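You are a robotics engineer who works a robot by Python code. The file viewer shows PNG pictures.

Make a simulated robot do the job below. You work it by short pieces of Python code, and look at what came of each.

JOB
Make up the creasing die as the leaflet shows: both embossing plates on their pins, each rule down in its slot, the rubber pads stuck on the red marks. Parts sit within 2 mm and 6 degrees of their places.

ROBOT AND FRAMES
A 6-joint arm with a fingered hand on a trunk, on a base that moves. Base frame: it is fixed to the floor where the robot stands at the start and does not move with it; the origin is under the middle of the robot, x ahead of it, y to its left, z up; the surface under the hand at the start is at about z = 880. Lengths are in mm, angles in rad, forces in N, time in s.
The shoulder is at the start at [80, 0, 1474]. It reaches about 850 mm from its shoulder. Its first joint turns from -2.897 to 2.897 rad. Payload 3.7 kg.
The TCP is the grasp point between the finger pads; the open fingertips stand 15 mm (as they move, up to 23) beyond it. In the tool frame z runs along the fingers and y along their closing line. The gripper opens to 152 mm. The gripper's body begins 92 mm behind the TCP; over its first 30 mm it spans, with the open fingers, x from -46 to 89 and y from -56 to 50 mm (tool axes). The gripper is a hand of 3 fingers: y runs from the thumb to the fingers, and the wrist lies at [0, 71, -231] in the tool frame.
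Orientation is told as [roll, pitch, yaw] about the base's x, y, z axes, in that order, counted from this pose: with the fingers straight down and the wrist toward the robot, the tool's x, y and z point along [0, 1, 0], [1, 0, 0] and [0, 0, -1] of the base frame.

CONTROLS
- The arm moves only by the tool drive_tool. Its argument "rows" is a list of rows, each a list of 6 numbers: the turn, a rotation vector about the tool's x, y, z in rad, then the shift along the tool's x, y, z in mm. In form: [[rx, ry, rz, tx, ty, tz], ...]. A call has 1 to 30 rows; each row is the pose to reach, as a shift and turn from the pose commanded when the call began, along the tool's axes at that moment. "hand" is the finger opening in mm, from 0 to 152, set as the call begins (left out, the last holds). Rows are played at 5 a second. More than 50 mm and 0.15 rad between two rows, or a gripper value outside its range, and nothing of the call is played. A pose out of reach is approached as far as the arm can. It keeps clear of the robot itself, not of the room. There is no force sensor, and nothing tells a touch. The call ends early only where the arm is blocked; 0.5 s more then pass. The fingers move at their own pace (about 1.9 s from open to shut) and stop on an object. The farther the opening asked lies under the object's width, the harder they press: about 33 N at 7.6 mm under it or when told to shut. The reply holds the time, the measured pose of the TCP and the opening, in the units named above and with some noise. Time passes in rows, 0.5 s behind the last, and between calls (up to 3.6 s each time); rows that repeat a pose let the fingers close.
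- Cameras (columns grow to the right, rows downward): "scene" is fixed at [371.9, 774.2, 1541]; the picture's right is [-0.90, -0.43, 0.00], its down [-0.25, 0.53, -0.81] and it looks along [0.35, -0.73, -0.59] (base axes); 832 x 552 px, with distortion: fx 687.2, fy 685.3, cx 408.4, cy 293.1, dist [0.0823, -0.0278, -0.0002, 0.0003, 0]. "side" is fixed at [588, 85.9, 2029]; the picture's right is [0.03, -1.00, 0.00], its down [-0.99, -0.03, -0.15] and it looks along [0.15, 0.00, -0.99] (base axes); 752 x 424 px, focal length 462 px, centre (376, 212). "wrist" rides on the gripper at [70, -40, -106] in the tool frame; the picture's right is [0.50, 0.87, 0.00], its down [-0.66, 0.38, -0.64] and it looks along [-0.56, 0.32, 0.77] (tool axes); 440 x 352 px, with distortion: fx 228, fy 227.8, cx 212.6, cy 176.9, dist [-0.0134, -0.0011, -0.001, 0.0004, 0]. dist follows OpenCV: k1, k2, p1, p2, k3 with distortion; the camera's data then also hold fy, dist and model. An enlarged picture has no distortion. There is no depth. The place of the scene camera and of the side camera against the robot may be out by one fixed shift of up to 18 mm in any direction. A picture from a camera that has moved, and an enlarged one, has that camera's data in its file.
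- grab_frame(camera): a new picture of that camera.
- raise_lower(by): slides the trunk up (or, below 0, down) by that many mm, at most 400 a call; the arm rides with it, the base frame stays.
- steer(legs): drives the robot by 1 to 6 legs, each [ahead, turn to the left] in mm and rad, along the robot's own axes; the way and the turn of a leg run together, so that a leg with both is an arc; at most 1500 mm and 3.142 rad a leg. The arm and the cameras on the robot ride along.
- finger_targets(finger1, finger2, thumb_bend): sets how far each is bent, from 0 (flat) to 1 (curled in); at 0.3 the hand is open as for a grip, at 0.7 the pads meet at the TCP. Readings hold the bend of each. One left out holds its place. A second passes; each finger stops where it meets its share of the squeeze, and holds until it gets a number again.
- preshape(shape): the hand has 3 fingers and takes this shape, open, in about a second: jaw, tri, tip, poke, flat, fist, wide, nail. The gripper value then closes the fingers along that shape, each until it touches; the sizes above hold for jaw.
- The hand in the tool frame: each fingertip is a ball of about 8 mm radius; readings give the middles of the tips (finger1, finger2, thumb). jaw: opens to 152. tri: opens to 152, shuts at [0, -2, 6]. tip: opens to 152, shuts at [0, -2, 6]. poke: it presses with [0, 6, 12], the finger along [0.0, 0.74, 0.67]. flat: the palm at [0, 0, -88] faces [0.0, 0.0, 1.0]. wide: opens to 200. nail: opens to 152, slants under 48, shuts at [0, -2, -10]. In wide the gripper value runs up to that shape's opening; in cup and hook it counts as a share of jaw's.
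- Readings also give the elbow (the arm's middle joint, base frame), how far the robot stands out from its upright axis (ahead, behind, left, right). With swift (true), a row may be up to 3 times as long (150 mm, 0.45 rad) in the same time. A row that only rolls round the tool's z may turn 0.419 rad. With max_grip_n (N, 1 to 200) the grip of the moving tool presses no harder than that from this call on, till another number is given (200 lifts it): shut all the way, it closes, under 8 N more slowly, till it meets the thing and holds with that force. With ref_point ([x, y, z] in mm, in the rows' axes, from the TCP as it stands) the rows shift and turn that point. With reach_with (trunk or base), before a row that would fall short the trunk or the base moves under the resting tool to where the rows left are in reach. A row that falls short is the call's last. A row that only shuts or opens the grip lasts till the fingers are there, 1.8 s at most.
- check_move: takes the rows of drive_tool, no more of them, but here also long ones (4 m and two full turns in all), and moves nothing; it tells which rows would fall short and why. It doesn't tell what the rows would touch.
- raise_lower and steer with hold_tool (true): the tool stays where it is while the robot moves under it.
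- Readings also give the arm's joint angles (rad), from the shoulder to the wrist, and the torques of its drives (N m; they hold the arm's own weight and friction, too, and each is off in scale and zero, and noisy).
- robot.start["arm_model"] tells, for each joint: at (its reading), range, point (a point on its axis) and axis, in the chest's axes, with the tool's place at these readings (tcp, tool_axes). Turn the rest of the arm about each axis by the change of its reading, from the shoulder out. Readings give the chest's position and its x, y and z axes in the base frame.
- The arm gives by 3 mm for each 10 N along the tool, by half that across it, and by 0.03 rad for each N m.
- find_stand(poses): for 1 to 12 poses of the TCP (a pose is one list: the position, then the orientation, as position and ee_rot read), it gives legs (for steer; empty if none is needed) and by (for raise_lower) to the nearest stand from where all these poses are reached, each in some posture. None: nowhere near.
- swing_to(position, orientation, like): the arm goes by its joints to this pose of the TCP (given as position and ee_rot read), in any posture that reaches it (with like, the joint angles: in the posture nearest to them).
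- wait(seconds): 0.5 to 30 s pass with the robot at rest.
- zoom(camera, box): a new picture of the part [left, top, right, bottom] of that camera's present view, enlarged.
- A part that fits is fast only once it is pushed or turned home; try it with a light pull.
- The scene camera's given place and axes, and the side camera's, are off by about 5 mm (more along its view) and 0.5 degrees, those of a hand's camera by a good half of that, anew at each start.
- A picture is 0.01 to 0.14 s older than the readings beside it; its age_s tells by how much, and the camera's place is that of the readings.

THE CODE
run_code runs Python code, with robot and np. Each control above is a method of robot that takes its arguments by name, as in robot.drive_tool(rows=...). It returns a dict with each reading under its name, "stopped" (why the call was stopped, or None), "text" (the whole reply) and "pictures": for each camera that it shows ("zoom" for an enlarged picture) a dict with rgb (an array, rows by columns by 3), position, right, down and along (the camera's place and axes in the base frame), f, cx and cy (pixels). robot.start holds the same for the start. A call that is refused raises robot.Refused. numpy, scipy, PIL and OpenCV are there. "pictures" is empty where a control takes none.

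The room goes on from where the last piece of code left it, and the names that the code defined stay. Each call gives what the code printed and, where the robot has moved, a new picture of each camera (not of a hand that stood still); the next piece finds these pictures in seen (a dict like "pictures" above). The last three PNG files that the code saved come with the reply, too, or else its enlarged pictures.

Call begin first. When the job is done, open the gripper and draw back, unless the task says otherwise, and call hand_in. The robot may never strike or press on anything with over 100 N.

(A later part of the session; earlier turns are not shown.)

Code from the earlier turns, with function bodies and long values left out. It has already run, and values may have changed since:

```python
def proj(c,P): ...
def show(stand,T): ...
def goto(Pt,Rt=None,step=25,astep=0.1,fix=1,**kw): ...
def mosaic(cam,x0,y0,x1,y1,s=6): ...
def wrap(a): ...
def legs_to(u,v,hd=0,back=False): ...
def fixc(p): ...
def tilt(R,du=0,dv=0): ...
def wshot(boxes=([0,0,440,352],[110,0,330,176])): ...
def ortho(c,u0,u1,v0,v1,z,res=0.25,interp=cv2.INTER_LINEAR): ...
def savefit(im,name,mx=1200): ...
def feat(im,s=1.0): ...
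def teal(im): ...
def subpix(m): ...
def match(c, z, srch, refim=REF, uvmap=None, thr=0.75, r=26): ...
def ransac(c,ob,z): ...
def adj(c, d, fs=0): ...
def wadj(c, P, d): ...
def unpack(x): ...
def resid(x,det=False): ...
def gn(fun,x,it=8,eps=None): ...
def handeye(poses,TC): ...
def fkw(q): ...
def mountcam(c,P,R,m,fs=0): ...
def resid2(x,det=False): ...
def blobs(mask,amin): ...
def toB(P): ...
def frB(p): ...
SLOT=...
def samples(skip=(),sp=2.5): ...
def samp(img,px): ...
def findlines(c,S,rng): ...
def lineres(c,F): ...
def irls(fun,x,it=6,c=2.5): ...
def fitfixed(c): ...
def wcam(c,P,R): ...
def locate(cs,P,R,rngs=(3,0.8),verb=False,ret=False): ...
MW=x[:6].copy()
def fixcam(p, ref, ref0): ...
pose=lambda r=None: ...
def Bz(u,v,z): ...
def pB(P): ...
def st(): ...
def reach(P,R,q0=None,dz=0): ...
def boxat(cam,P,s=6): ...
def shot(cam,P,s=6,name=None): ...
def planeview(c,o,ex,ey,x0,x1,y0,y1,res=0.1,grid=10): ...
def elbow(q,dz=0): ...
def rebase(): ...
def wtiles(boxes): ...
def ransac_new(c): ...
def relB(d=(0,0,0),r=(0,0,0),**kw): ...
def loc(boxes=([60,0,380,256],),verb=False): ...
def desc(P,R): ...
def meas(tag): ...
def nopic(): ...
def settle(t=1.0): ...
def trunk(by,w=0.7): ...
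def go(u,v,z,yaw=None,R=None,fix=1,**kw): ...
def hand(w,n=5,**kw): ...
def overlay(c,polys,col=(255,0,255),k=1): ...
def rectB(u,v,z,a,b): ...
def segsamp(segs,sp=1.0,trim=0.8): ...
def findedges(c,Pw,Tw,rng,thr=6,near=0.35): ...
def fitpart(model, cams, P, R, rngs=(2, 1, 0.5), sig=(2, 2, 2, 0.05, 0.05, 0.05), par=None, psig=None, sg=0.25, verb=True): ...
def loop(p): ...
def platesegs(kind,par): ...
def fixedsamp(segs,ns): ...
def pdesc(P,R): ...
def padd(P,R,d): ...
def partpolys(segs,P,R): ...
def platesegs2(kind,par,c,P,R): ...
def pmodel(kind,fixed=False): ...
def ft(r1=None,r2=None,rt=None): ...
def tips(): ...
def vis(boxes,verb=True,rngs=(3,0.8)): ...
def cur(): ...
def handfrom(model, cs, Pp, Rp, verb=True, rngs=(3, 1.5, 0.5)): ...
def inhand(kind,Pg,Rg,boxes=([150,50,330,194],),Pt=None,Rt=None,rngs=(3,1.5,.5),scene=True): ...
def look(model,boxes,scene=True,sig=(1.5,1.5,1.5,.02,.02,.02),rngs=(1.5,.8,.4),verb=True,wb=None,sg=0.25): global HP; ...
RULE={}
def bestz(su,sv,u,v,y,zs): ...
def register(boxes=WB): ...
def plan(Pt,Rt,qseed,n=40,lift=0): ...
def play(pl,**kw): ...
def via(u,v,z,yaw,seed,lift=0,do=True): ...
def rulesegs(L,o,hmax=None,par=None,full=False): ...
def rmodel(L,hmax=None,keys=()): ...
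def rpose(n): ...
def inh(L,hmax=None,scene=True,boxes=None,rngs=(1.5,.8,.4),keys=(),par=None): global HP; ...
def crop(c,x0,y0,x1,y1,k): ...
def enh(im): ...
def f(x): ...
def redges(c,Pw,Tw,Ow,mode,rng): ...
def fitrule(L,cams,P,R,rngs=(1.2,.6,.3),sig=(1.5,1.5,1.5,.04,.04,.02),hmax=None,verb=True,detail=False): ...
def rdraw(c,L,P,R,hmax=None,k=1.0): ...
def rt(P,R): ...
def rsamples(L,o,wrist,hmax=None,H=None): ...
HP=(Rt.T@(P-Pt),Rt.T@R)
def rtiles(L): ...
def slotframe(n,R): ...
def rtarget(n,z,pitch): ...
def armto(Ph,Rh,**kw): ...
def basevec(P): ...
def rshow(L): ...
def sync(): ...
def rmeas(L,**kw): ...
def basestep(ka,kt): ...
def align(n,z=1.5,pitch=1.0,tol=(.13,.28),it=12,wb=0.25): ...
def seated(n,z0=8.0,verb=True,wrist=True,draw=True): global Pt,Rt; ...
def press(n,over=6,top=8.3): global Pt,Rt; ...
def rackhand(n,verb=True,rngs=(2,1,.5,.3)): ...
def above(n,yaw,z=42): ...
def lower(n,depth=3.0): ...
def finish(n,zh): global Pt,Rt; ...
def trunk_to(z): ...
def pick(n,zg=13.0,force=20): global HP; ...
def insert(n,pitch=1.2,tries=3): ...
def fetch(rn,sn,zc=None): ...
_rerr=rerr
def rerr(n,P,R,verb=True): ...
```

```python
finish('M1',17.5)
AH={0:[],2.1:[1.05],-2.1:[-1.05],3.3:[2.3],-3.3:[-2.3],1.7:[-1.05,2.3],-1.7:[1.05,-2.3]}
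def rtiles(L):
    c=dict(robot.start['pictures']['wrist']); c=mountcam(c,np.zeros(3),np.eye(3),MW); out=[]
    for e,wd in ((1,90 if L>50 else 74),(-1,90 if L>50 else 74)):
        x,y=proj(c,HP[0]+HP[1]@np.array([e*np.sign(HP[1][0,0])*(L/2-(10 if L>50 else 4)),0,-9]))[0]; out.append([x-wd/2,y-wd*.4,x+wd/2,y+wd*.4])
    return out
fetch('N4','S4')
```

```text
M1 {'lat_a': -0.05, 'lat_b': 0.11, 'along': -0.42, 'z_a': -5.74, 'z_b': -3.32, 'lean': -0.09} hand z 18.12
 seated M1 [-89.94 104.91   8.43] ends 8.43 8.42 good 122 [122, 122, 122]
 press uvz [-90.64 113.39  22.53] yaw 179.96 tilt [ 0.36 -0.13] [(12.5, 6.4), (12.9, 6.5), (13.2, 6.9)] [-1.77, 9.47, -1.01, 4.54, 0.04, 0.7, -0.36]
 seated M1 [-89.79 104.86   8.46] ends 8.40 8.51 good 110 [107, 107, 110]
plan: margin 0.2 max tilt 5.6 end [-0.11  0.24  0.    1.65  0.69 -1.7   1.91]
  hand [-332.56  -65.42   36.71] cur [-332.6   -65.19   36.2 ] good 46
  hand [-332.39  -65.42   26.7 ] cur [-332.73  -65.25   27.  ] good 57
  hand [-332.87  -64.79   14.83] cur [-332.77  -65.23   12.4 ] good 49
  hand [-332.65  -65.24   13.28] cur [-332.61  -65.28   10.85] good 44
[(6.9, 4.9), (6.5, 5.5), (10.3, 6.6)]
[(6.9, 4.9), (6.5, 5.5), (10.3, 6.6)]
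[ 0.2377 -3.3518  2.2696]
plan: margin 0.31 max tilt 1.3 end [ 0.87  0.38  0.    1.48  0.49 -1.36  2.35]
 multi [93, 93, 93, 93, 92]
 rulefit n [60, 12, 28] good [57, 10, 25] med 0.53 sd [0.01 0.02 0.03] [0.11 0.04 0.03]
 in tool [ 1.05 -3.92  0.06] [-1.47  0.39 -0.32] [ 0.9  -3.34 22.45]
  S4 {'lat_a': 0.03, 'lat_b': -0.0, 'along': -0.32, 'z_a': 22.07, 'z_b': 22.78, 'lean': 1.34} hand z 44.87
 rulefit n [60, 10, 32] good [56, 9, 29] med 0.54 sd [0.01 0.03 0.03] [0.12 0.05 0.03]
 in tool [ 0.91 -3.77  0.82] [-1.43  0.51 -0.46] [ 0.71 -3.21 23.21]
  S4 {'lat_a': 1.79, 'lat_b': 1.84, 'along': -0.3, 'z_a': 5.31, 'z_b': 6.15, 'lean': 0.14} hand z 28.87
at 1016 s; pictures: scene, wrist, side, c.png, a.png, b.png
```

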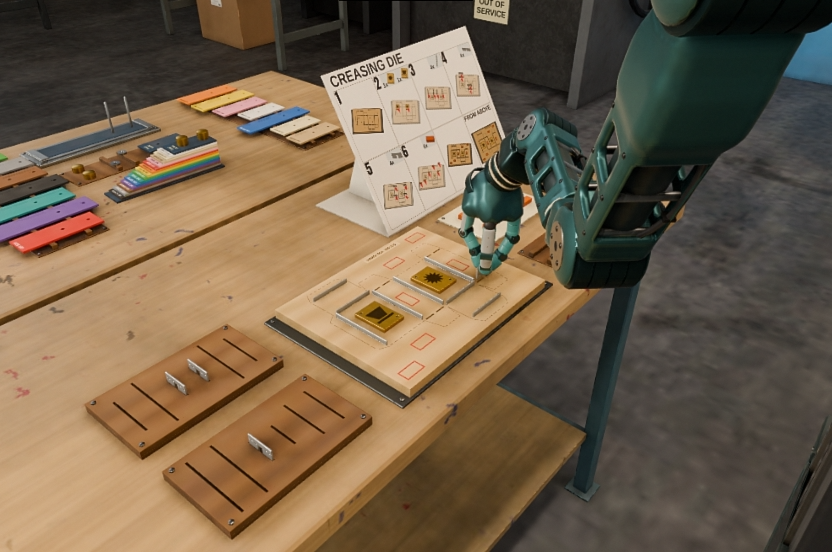

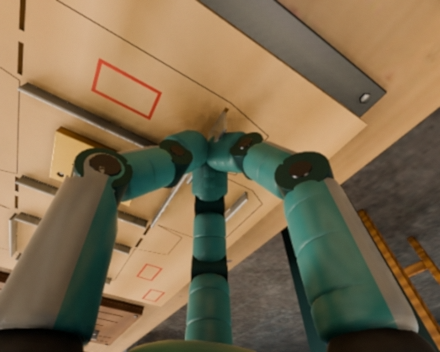

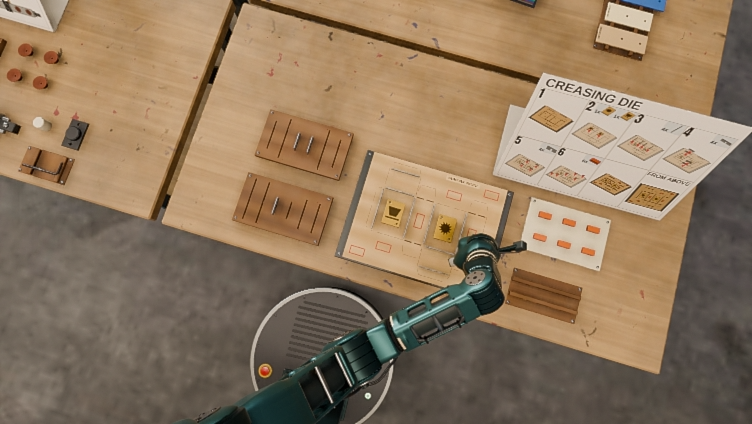

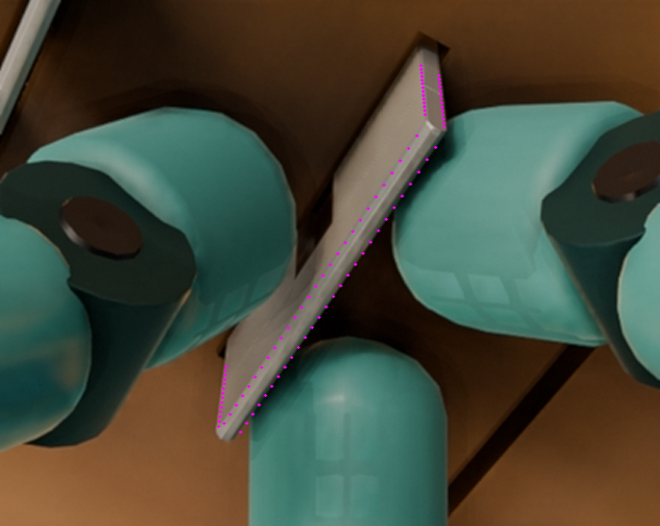

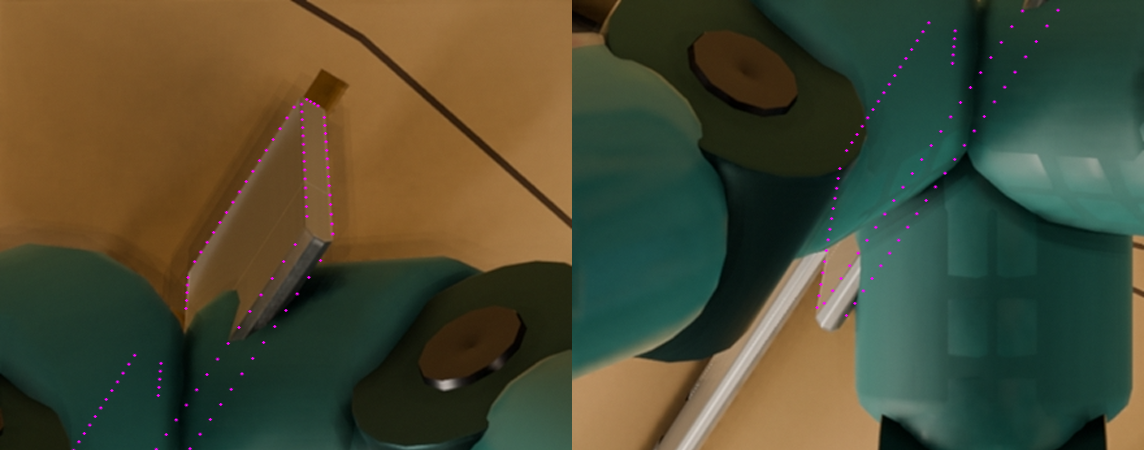

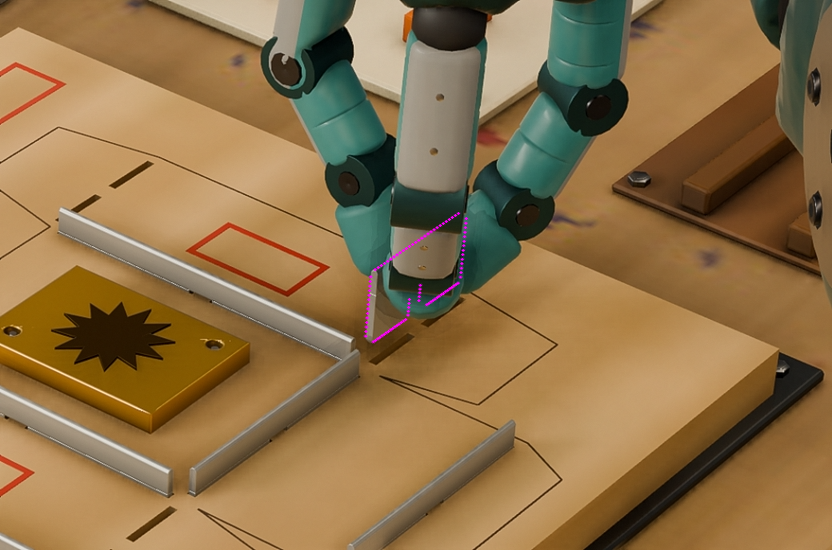

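```python
print(insert('S4',pitch=1.5))
```

```text
S4 {'lat_a': 1.8, 'lat_b': 1.84, 'along': -0.3, 'z_a': 5.31, 'z_b': 6.16, 'lean': 0.14} hand z 28.87
   arm
  S4 {'lat_a': 0.09, 'lat_b': 0.13, 'along': 0.12, 'z_a': 0.79, 'z_b': 1.63, 'lean': 0.15} hand z 24.35
 rulefit n [58, 10, 31] good [56, 5, 30] med 0.58 sd [0.01 0.03 0.03] [0.13 0.05 0.03]
 in tool [ 0.93 -3.8   0.82] [-1.61  0.64 -0.52] [ 0.68 -3.17 23.21]
  S4 {'lat_a': 0.03, 'lat_b': 0.12, 'along': 0.09, 'z_a': 0.74, 'z_b': 1.68, 'lean': 0.34} hand z 24.35
 rulefit n [33, 14, 14] good [31, 13, 14] med 0.63 sd [0.02 0.05 0.08] [0.28 0.19 0.03]
 in tool [ 0.82 -3.78  0.72] [-2.23  1.53 -0.57] [ 0.22 -2.91 23.09]
  S4 {'lat_a': -0.13, 'lat_b': -0.01, 'along': -0.21, 'z_a': -3.83, 'z_b': -2.22, 'lean': 0.94} hand z 20.00
   hand short by -0.11
True
at 1019 s; pictures: scene, wrist, side, a.png, b.png
```

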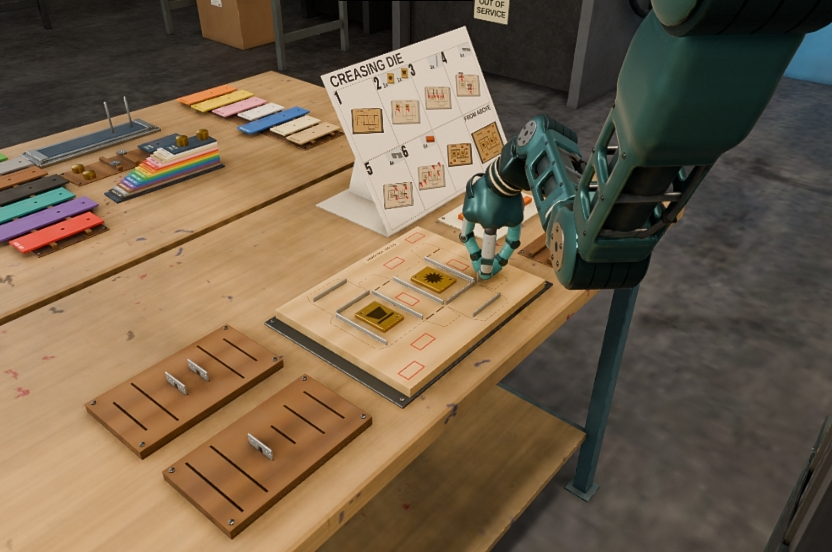

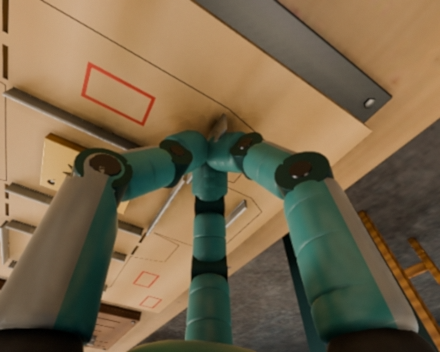

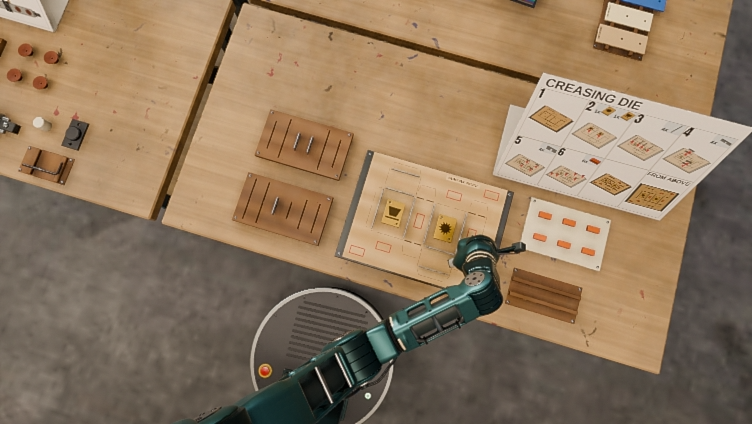

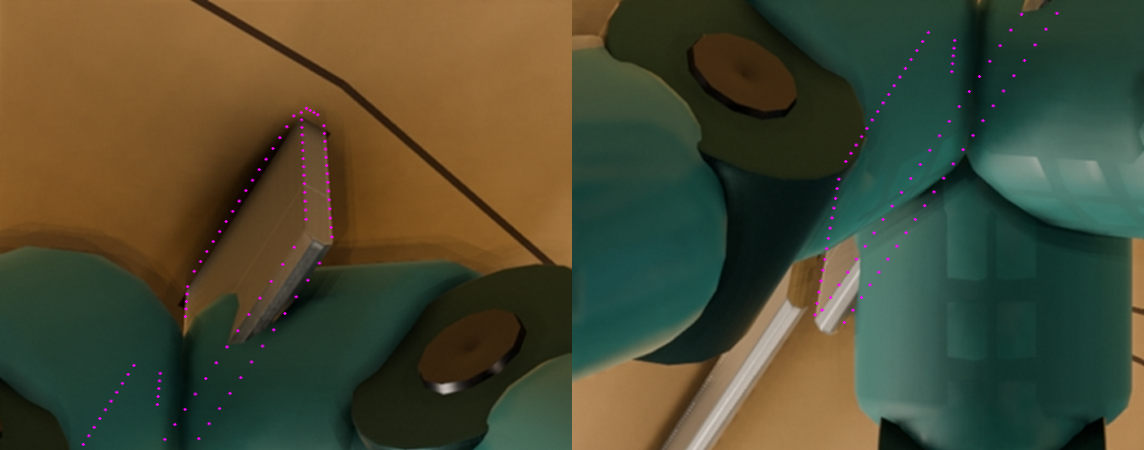

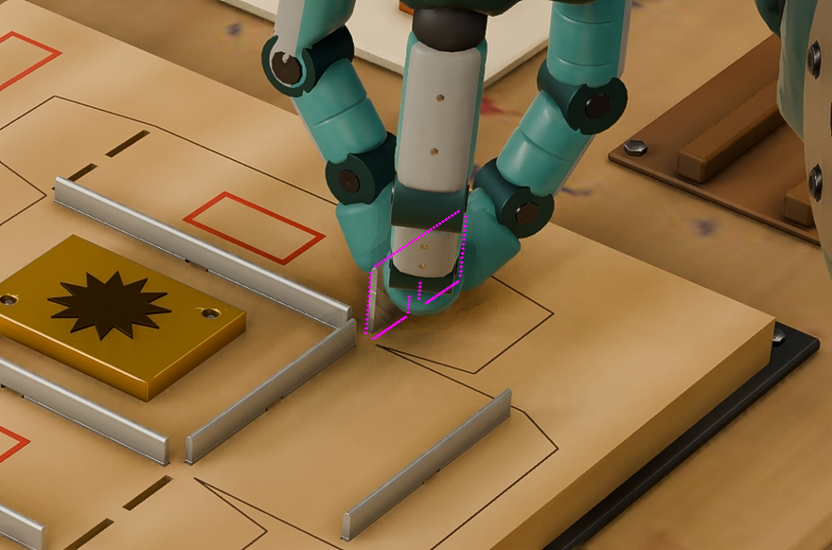

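```python
finish('S4',18)
fetch('N3','S2'); print(insert('S2',pitch=1.5))
```

```text
S4 {'lat_a': -0.31, 'lat_b': -0.14, 'along': -0.54, 'z_a': -6.4, 'z_b': -4.39, 'lean': 1.24} hand z 17.88
 seated S4 [104.86 -54.82   8.38] ends 8.42 8.35 good 129 [119, 127, 129]
 press uvz [106.24 -47.24  22.35] yaw 179.86 tilt [0.05 0.68] [(12.7, 5.8), (12.6, 5.7), (13.0, 6.0)] [-0.62, 5.85, -1.07, 3.29, -0.12, 0.41, -0.41]
 seated S4 [104.92 -54.88   8.41] ends 8.44 8.38 good 110 [110, 110, 107]
plan: margin 0.36 max tilt 0.7 end [-0.2   0.26  0.    1.61  0.67 -1.64  1.96]
  hand [-366.99  -64.49   38.21] cur [-366.32  -65.24   35.77] good 43
  hand [-365.62  -65.55   25.98] cur [-365.11  -66.     24.97] good 45
  hand [-365.51  -65.68   25.57] cur [-365.11  -66.     24.97] good 47
  hand [-366.92  -65.52   26.56] cur [-366.91  -65.34   26.19] good 54
  hand [-367.03  -65.29   13.55] cur [-366.55  -65.46   12.69] good 45
[(5.5, 5.1), (6.7, 5.5), (10.0, 6.3)]
[(5.5, 5.1), (6.7, 5.5), (10.0, 6.3)]
[ 0.2933 -2.9739  2.5426]
plan: margin 0.37 max tilt 2.6 end [ 0.6   0.14  0.    1.81  0.34 -1.34  2.63]
 multi [96, 96, 96, 96, 96]
 rulefit n [58, 12, 32] good [57, 9, 30] med 0.49 sd [0.01 0.02 0.03] [0.11 0.04 0.03]
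 in tool [ 0.03 -3.98  0.98] [-1.85 -1.26  0.44] [ 0.53 -3.26 23.36]
  S2 {'lat_a': 0.59, 'lat_b': 0.27, 'along': 0.77, 'z_a': 21.67, 'z_b': 20.79, 'lean': 1.66} hand z 44.58
 rulefit n [60, 10, 35] good [58, 8, 26] med 0.72 sd [0.01 0.03 0.03] [0.13 0.05 0.03]
 in tool [ 0.01 -3.85  1.64] [-1.83 -0.87  0.3 ] [ 0.35 -3.13 24.02]
  S2 {'lat_a': 0.01, 'lat_b': 0.11, 'along': -0.4, 'z_a': 3.65, 'z_b': 4.56, 'lean': 0.03} hand z 28.01
  S2 {'lat_a': 0.01, 'lat_b': 0.11, 'along': -0.4, 'z_a': 3.65, 'z_b': 4.56, 'lean': 0.03} hand z 28.01
   arm
  S2 {'lat_a': -0.15, 'lat_b': -0.04, 'along': 0.24, 'z_a': 2.06, 'z_b': 2.99, 'lean': 0.02} hand z 26.43
   arm
  S2 {'lat_a': -0.96, 'lat_b': -0.84, 'along': 0.92, 'z_a': 0.91, 'z_b': 1.85, 'lean': -0.01} hand z 25.29
   arm
  S2 {'lat_a': 0.0, 'lat_b': 0.11, 'along': -1.04, 'z_a': 1.81, 'z_b': 2.72, 'lean': 0.02} hand z 26.17
   arm
  S2 {'lat_a': -0.09, 'lat_b': 0.02, 'along': 0.39, 'z_a': 1.7, 'z_b': 2.62, 'lean': 0.01} hand z 26.07
   arm
  S2 {'lat_a': -0.11, 'lat_b': -0.01, 'along': 0.39, 'z_a': 1.67, 'z_b': 2.59, 'lean': 0.03} hand z 26.04
   arm
  S2 {'lat_a': 0.68, 'lat_b': 0.79, 'along': -0.18, 'z_a': 1.56, 'z_b': 2.49, 'lean': 0.03} hand z 25.94
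   base (-1.7, 0)
  S2 {'lat_a': -0.22, 'lat_b': -0.11, 'along': -0.15, 'z_a': 1.48, 'z_b': 2.42, 'lean': 0.04} hand z 25.86
   arm
  S2 {'lat_a': -0.53, 'lat_b': -0.42, 'along': 0.38, 'z_a': 1.39, 'z_b': 2.31, 'lean': 0.03} hand z 25.76
   arm
  S2 {'lat_a': -0.45, 'lat_b': -0.35, 'along': -0.97, 'z_a': 1.25, 'z_b': 2.17, 'lean': 0.03} hand z 25.62
   base (1.7, -1)
  S2 {'lat_a': 0.09, 'lat_b': 0.27, 'along': -0.25, 'z_a': 1.33, 'z_b': 2.24, 'lean': 0.03} hand z 25.70
 rulefit n [60, 10, 34] good [58, 7, 30] med 0.48 sd [0.01 0.03 0.03] [0.12 0.05 0.03]
 in tool [ 0.02 -3.89  1.65] [-1.92 -0.85  0.2 ] [ 0.36 -3.14 24.04]
  S2 {'lat_a': 0.07, 'lat_b': 0.31, 'along': -0.25, 'z_a': 1.31, 'z_b': 2.23, 'lean': 0.11} hand z 25.70
 rulefit n [35, 15, 16] good [35, 12, 15] med 0.77 sd [0.02 0.04 0.07] [0.2  0.15 0.03]
 in tool [ 0.01 -3.89  1.66] [-2.18 -0.15  0.24] [ 0.07 -3.04 24.04]
  S2 {'lat_a': 0.1, 'lat_b': 0.32, 'along': -0.44, 'z_a': -3.89, 'z_b': -2.43, 'lean': 0.37} hand z 20.76
   hand short by -0.13
True
at 1082 s; pictures: scene, wrist, side, c.png, a.png, b.png
```

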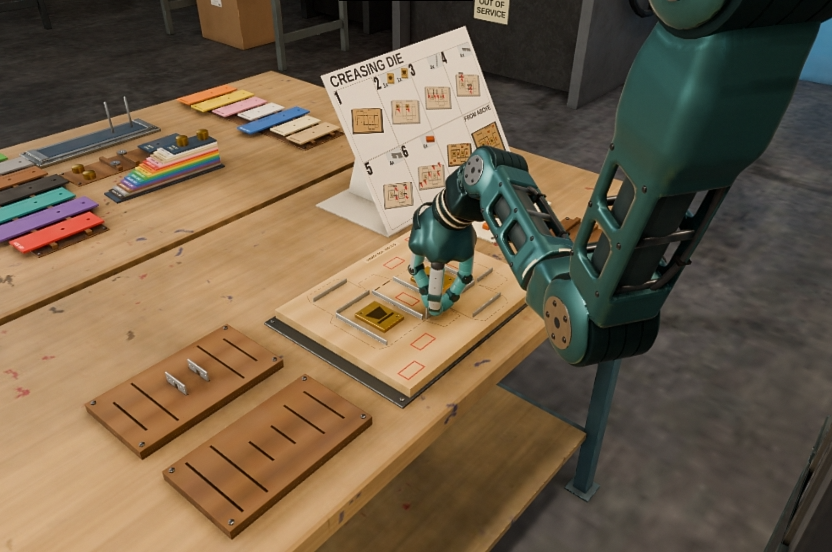

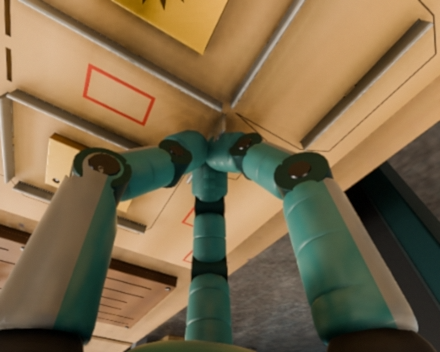

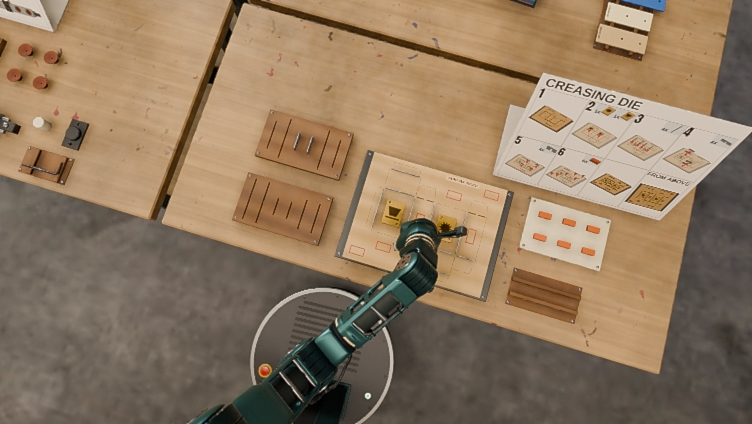

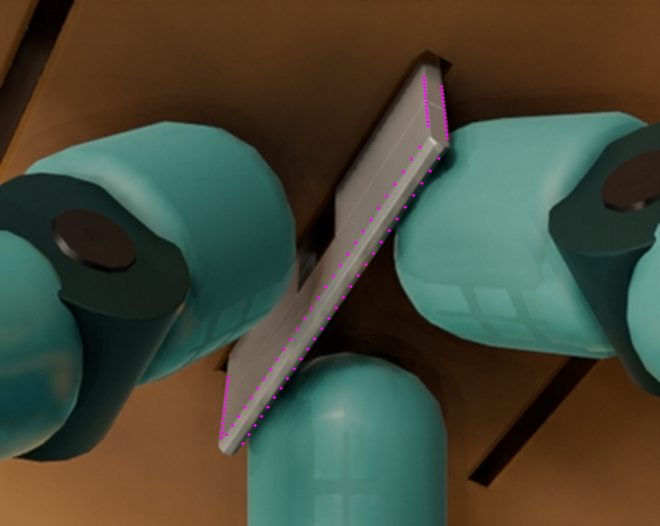

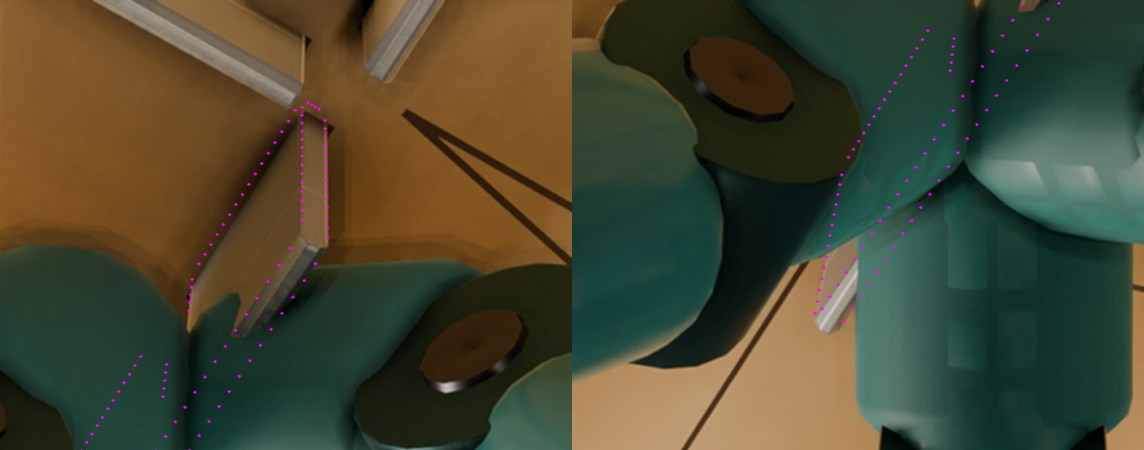

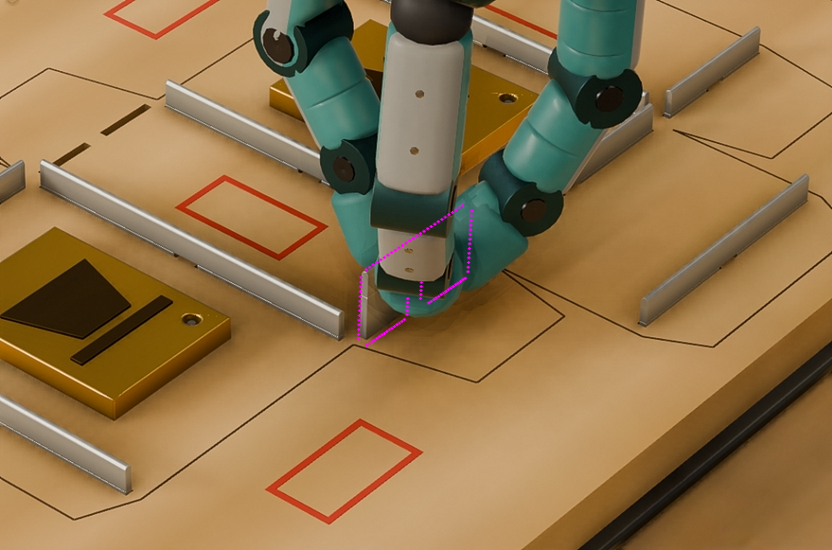

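```python
import inspect
finish('S2',18.5)
```

```text
S2 {'lat_a': 0.05, 'lat_b': 0.26, 'along': -0.39, 'z_a': -5.9, 'z_b': -4.44, 'lean': 0.55} hand z 18.66
 seated S2 [-25.4  -55.03   8.39] ends 8.36 8.42 good 135 [135, 135, 135]
 press uvz [-23.91 -47.31  22.2 ] yaw 179.95 tilt [0.08 0.4 ] [(12.3, 5.6), (12.7, 6.1), (13.7, 6.1)] [-1.16, 2.72, -0.77, 3.26, 0.15, 0.27, -0.21]
 seated S2 [-25.12 -55.08   8.38] ends 8.39 8.37 good 108 [108, 108, 108]
at 1095 s; pictures: scene, wrist, side, a.png, b.png
```

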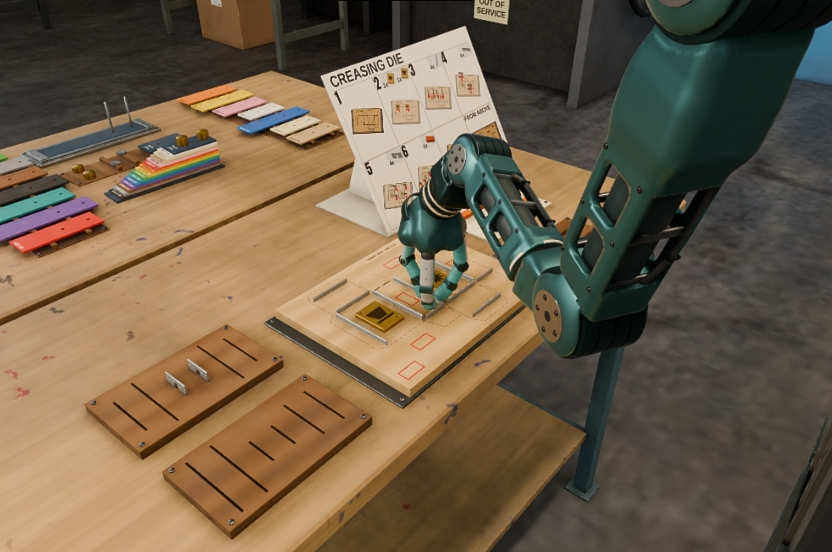

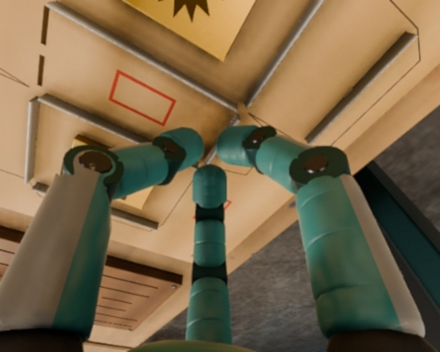

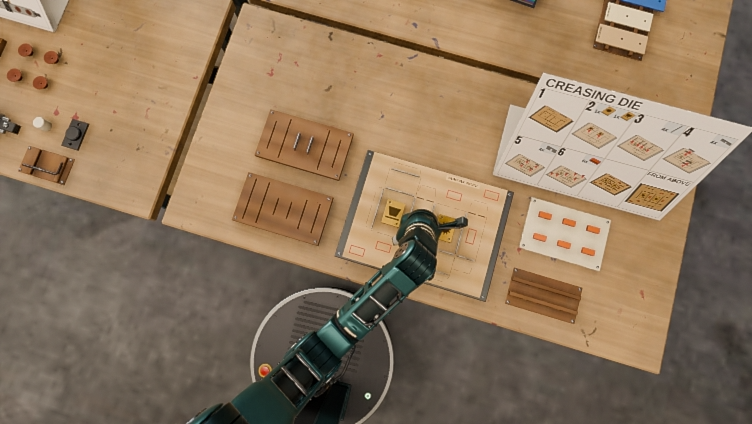

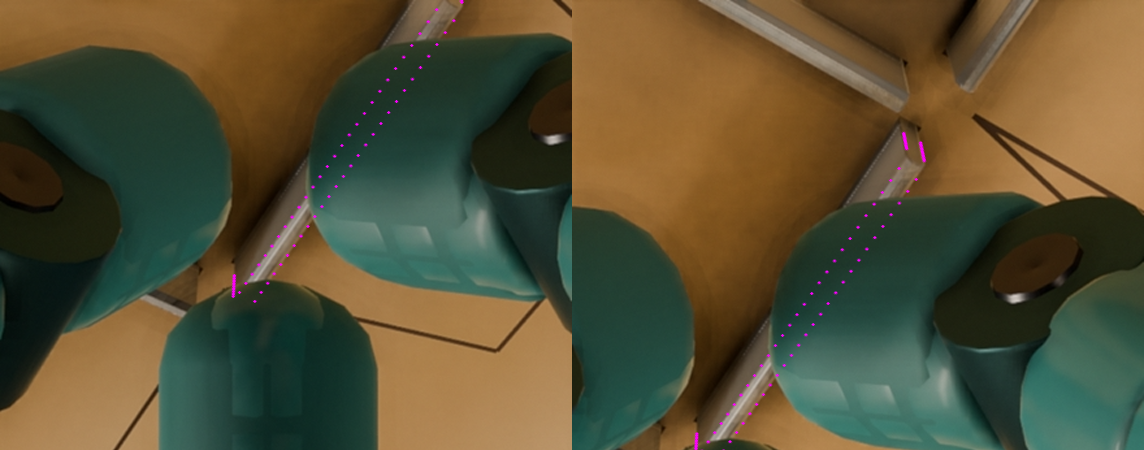

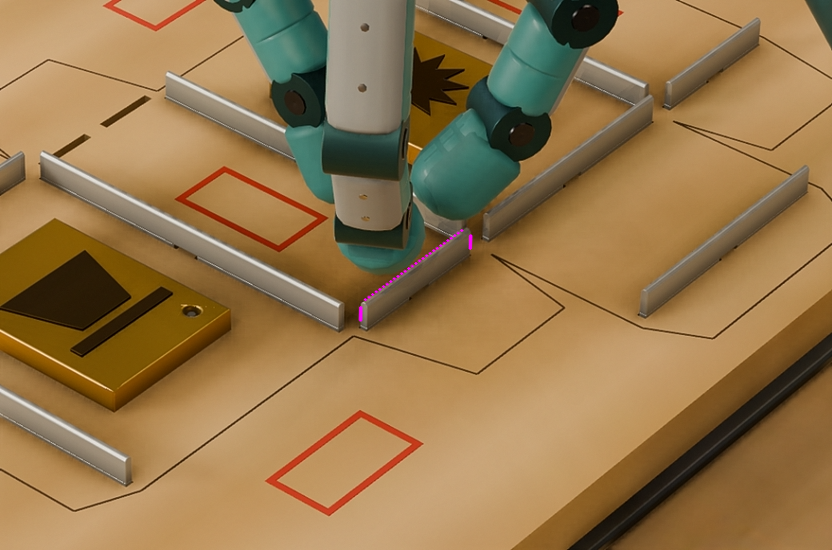

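```python
fetch('F4','S3',1390)
```

```text
plan: margin 0.31 max tilt 3.5 end [-0.09  0.39  0.    1.47  0.7  -1.7   1.88]
  hand [-334.17  105.62   38.81] cur [-333.39  104.87   36.32] good 48
  hand [-331.64  105.35   26.77] cur [-330.8   104.97   25.22] good 51
  hand [-332.79  105.14   25.74] cur [-332.34  104.58   25.  ] good 58
  hand [-332.72  104.86   12.73] cur [-332.86  104.66   12.12] good 45
[(6.5, 4.7), (6.4, 4.4), (10.4, 6.1)]
[(6.5, 4.7), (6.4, 4.4), (10.4, 6.1)]
[ 0.1555 -3.288   1.7181]
plan: margin 0.34 max tilt 1.6 end [ 0.71  0.67  0.    0.95  0.46 -1.07  2.39]
 multi [93, 93, 93, 93, 93]
 rulefit n [58, 12, 30] good [55, 10, 28] med 0.37 sd [0.01 0.02 0.03] [0.12 0.04 0.03]
 in tool [ 0.   -3.85  1.08] [-1.69 -1.94 -0.33] [ 0.76 -3.18 23.45]
  S3 {'lat_a': 1.35, 'lat_b': 1.57, 'along': 0.05, 'z_a': 21.93, 'z_b': 20.34, 'lean': 1.62} hand z 44.58
 rulefit n [59, 13, 31] good [57, 8, 23] med 0.62 sd [0.01 0.03 0.03] [0.12 0.05 0.03]
 in tool [-0.04 -3.82  1.49] [-1.82 -1.74 -0.63] [ 0.63 -3.11 23.87]
  S3 {'lat_a': 0.98, 'lat_b': 1.05, 'along': -0.55, 'z_a': 4.98, 'z_b': 5.88, 'lean': 0.06} hand z 29.19
at 1130 s; pictures: scene, wrist, side, c.png, a.png, b.png
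```

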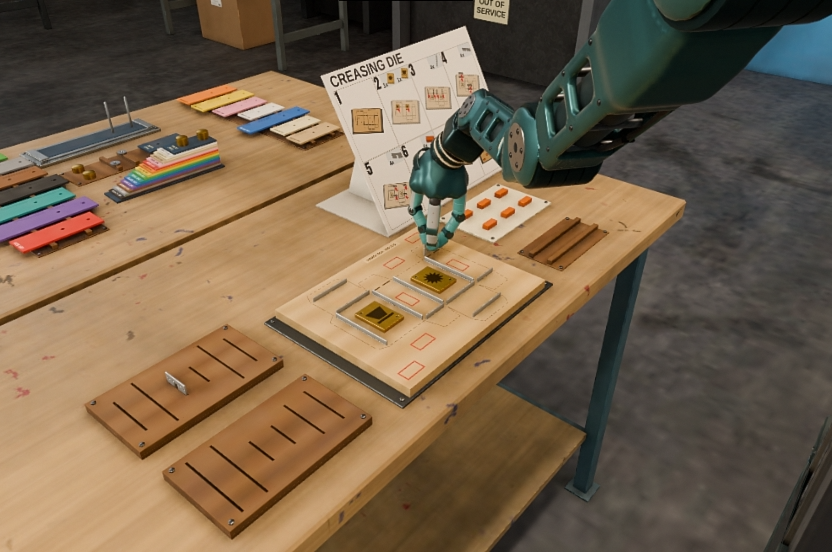

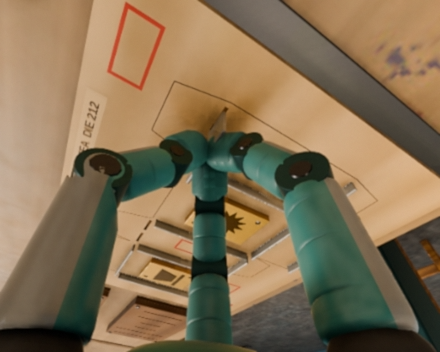

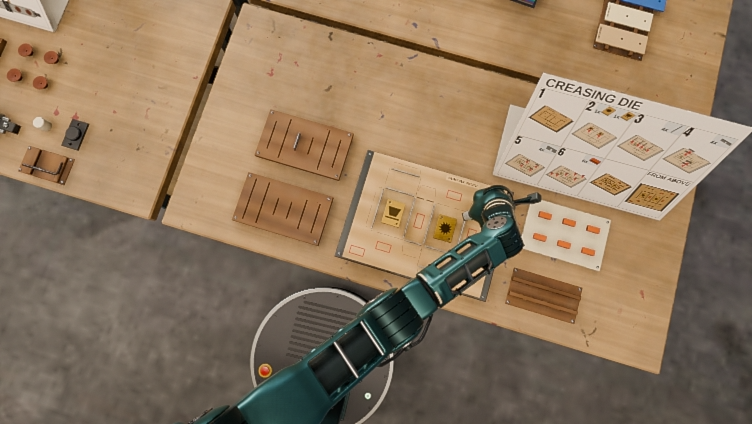

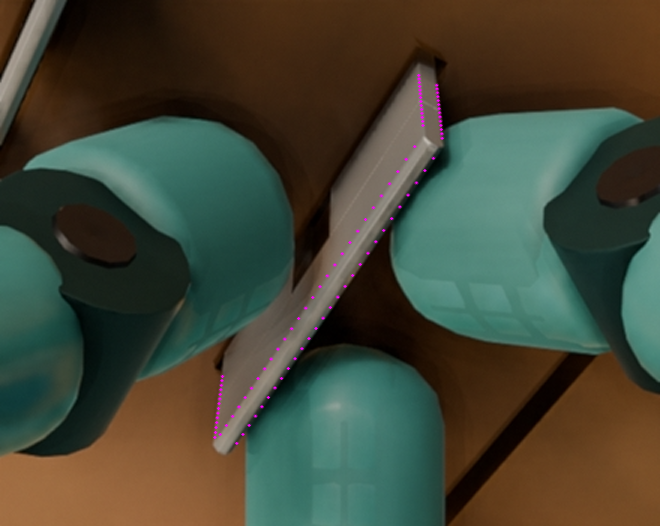

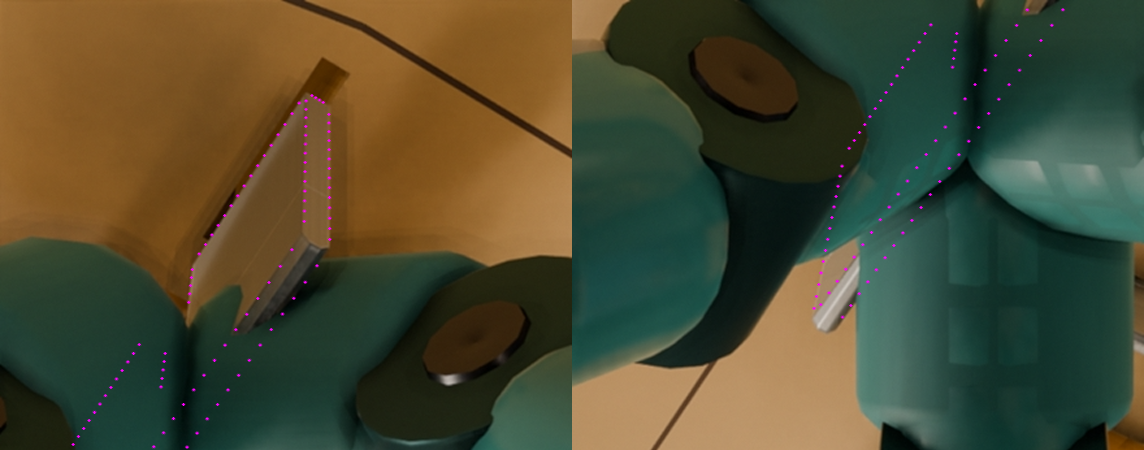

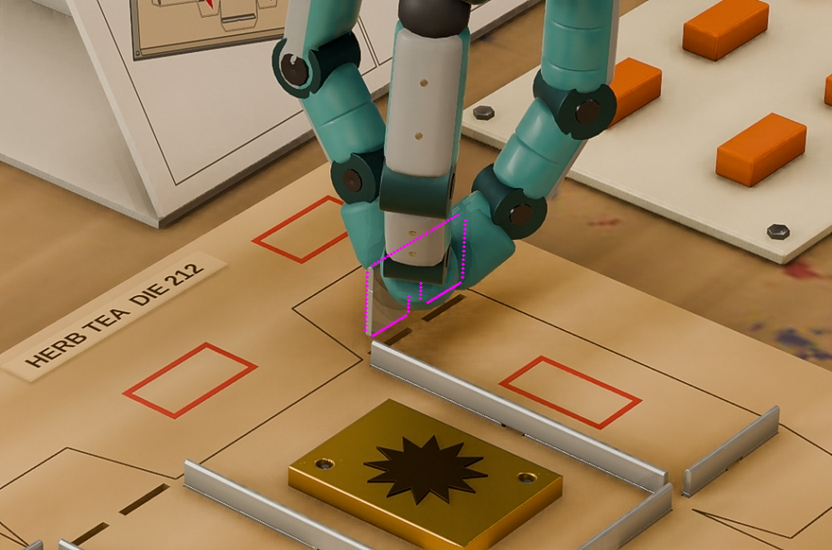

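```python
print(insert('S3',pitch=1.5))
```

```text
S3 {'lat_a': 0.97, 'lat_b': 1.05, 'along': -0.54, 'z_a': 4.98, 'z_b': 5.91, 'lean': 0.05} hand z 29.21
   arm
  S3 {'lat_a': 0.26, 'lat_b': 0.34, 'along': 0.37, 'z_a': 1.47, 'z_b': 2.34, 'lean': 0.06} hand z 25.67
   arm
  S3 {'lat_a': -0.39, 'lat_b': -0.31, 'along': -0.31, 'z_a': 2.27, 'z_b': 3.18, 'lean': 0.05} hand z 26.49
   arm
  S3 {'lat_a': 1.56, 'lat_b': 1.61, 'along': 0.48, 'z_a': 0.47, 'z_b': 1.39, 'lean': 0.07} hand z 24.69
   arm
  S3 {'lat_a': -0.58, 'lat_b': -0.52, 'along': 0.32, 'z_a': 2.0, 'z_b': 3.15, 'lean': 0.37} hand z 26.35
   arm
  S3 {'lat_a': 0.24, 'lat_b': 0.29, 'along': -0.23, 'z_a': 1.79, 'z_b': 2.96, 'lean': 0.37} hand z 26.16
   arm
  S3 {'lat_a': 0.22, 'lat_b': 0.28, 'along': -0.24, 'z_a': 1.78, 'z_b': 2.95, 'lean': 0.37} hand z 26.14
   arm
  S3 {'lat_a': 0.89, 'lat_b': 0.94, 'along': 0.62, 'z_a': 1.64, 'z_b': 2.79, 'lean': 0.39} hand z 26.00
   arm
  S3 {'lat_a': 0.48, 'lat_b': 0.54, 'along': -1.17, 'z_a': 1.35, 'z_b': 2.53, 'lean': 0.37} hand z 25.72
   base (0, -1)
  S3 {'lat_a': -0.11, 'lat_b': 0.03, 'along': -0.12, 'z_a': 1.39, 'z_b': 2.57, 'lean': 0.35} hand z 25.76
 rulefit n [59, 12, 27] good [55, 6, 24] med 0.62 sd [0.01 0.03 0.03] [0.14 0.05 0.03]
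 in tool [-0.18 -3.79  1.69] [-1.83 -2.23 -0.6 ] [ 0.68 -3.08 24.06]
  S3 {'lat_a': -0.12, 'lat_b': -0.01, 'along': -0.08, 'z_a': 1.38, 'z_b': 2.19, 'lean': 0.36} hand z 25.76
 rulefit n [34, 16, 14] good [34, 13, 14] med 0.89 sd [0.03 0.07 0.14] [0.24 0.16 0.03]
 in tool [-0.12 -3.9   1.18] [-2.76 -1.03 -0.66] [ 0.28 -2.82 23.55]
  S3 {'lat_a': -0.44, 'lat_b': -0.31, 'along': -0.48, 'z_a': -3.62, 'z_b': -1.95, 'lean': 1.33} hand z 20.67
   hand short by -0.22
True
at 1145 s; pictures: scene, wrist, side, a.png, b.png
```

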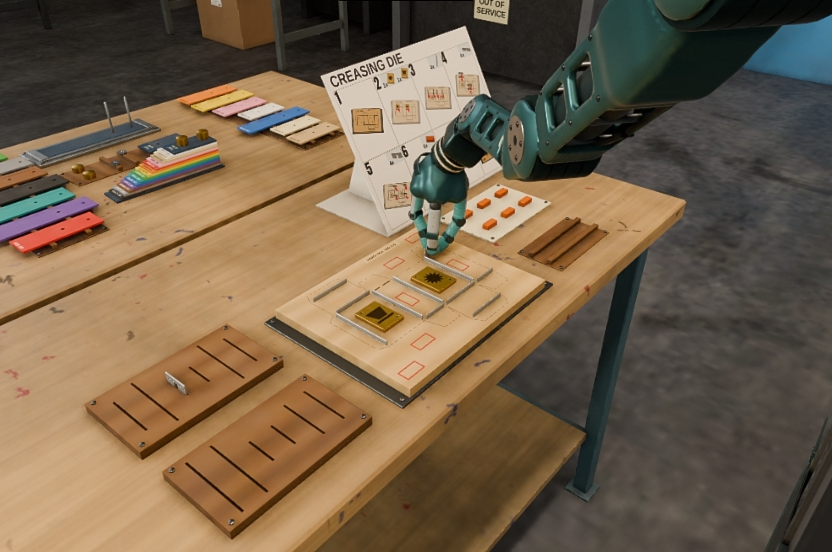

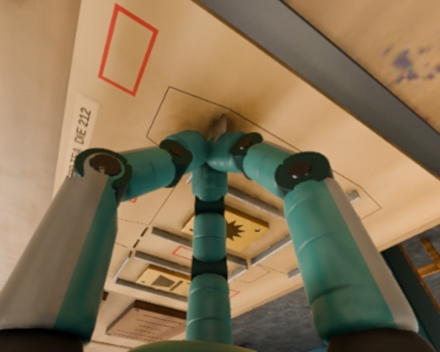

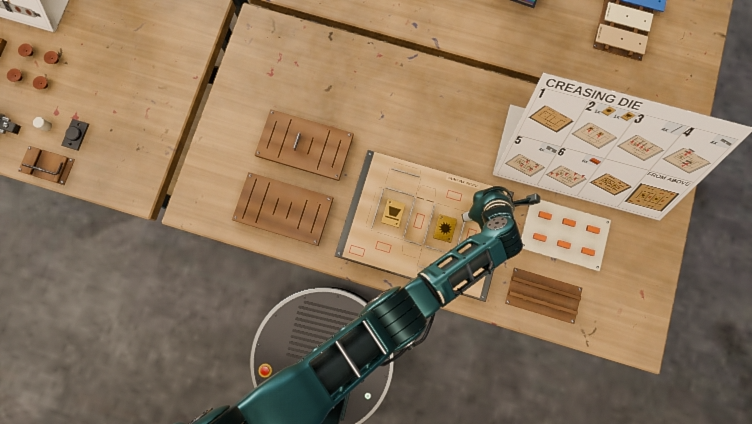

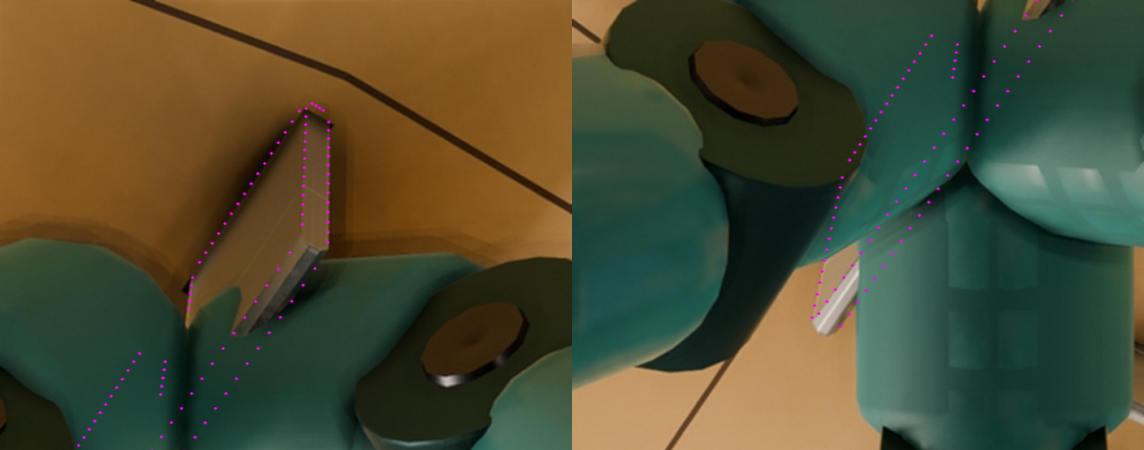

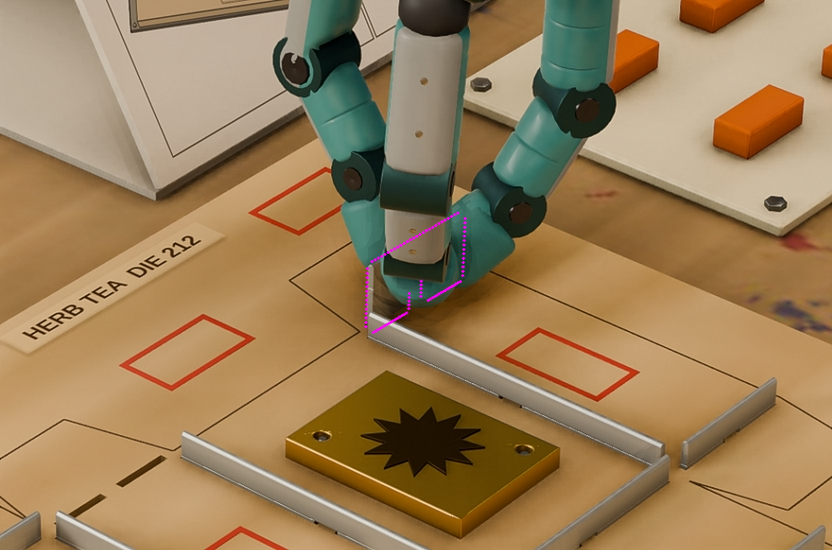

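```python
finish('S3',19.5)
```

```text
S3 {'lat_a': -0.48, 'lat_b': -0.31, 'along': -0.4, 'z_a': -4.81, 'z_b': -2.96, 'lean': 1.45} hand z 19.58
 seated S3 [104.86  54.9    8.36] ends 8.37 8.36 good 142 [142, 142, 142]
 press uvz [106.29  63.9   22.53] yaw -179.90 tilt [0.2  0.08] [(11.1, 6.1), (12.7, 6.6), (13.8, 5.0)] [-1.0, 9.09, -0.71, 3.54, -0.09, 0.35, -0.31]
 seated S3 [104.98  54.9    8.36] ends 8.38 8.34 good 136 [136, 136, 136]
at 1157 s; pictures: scene, wrist, side, a.png, b.png
```

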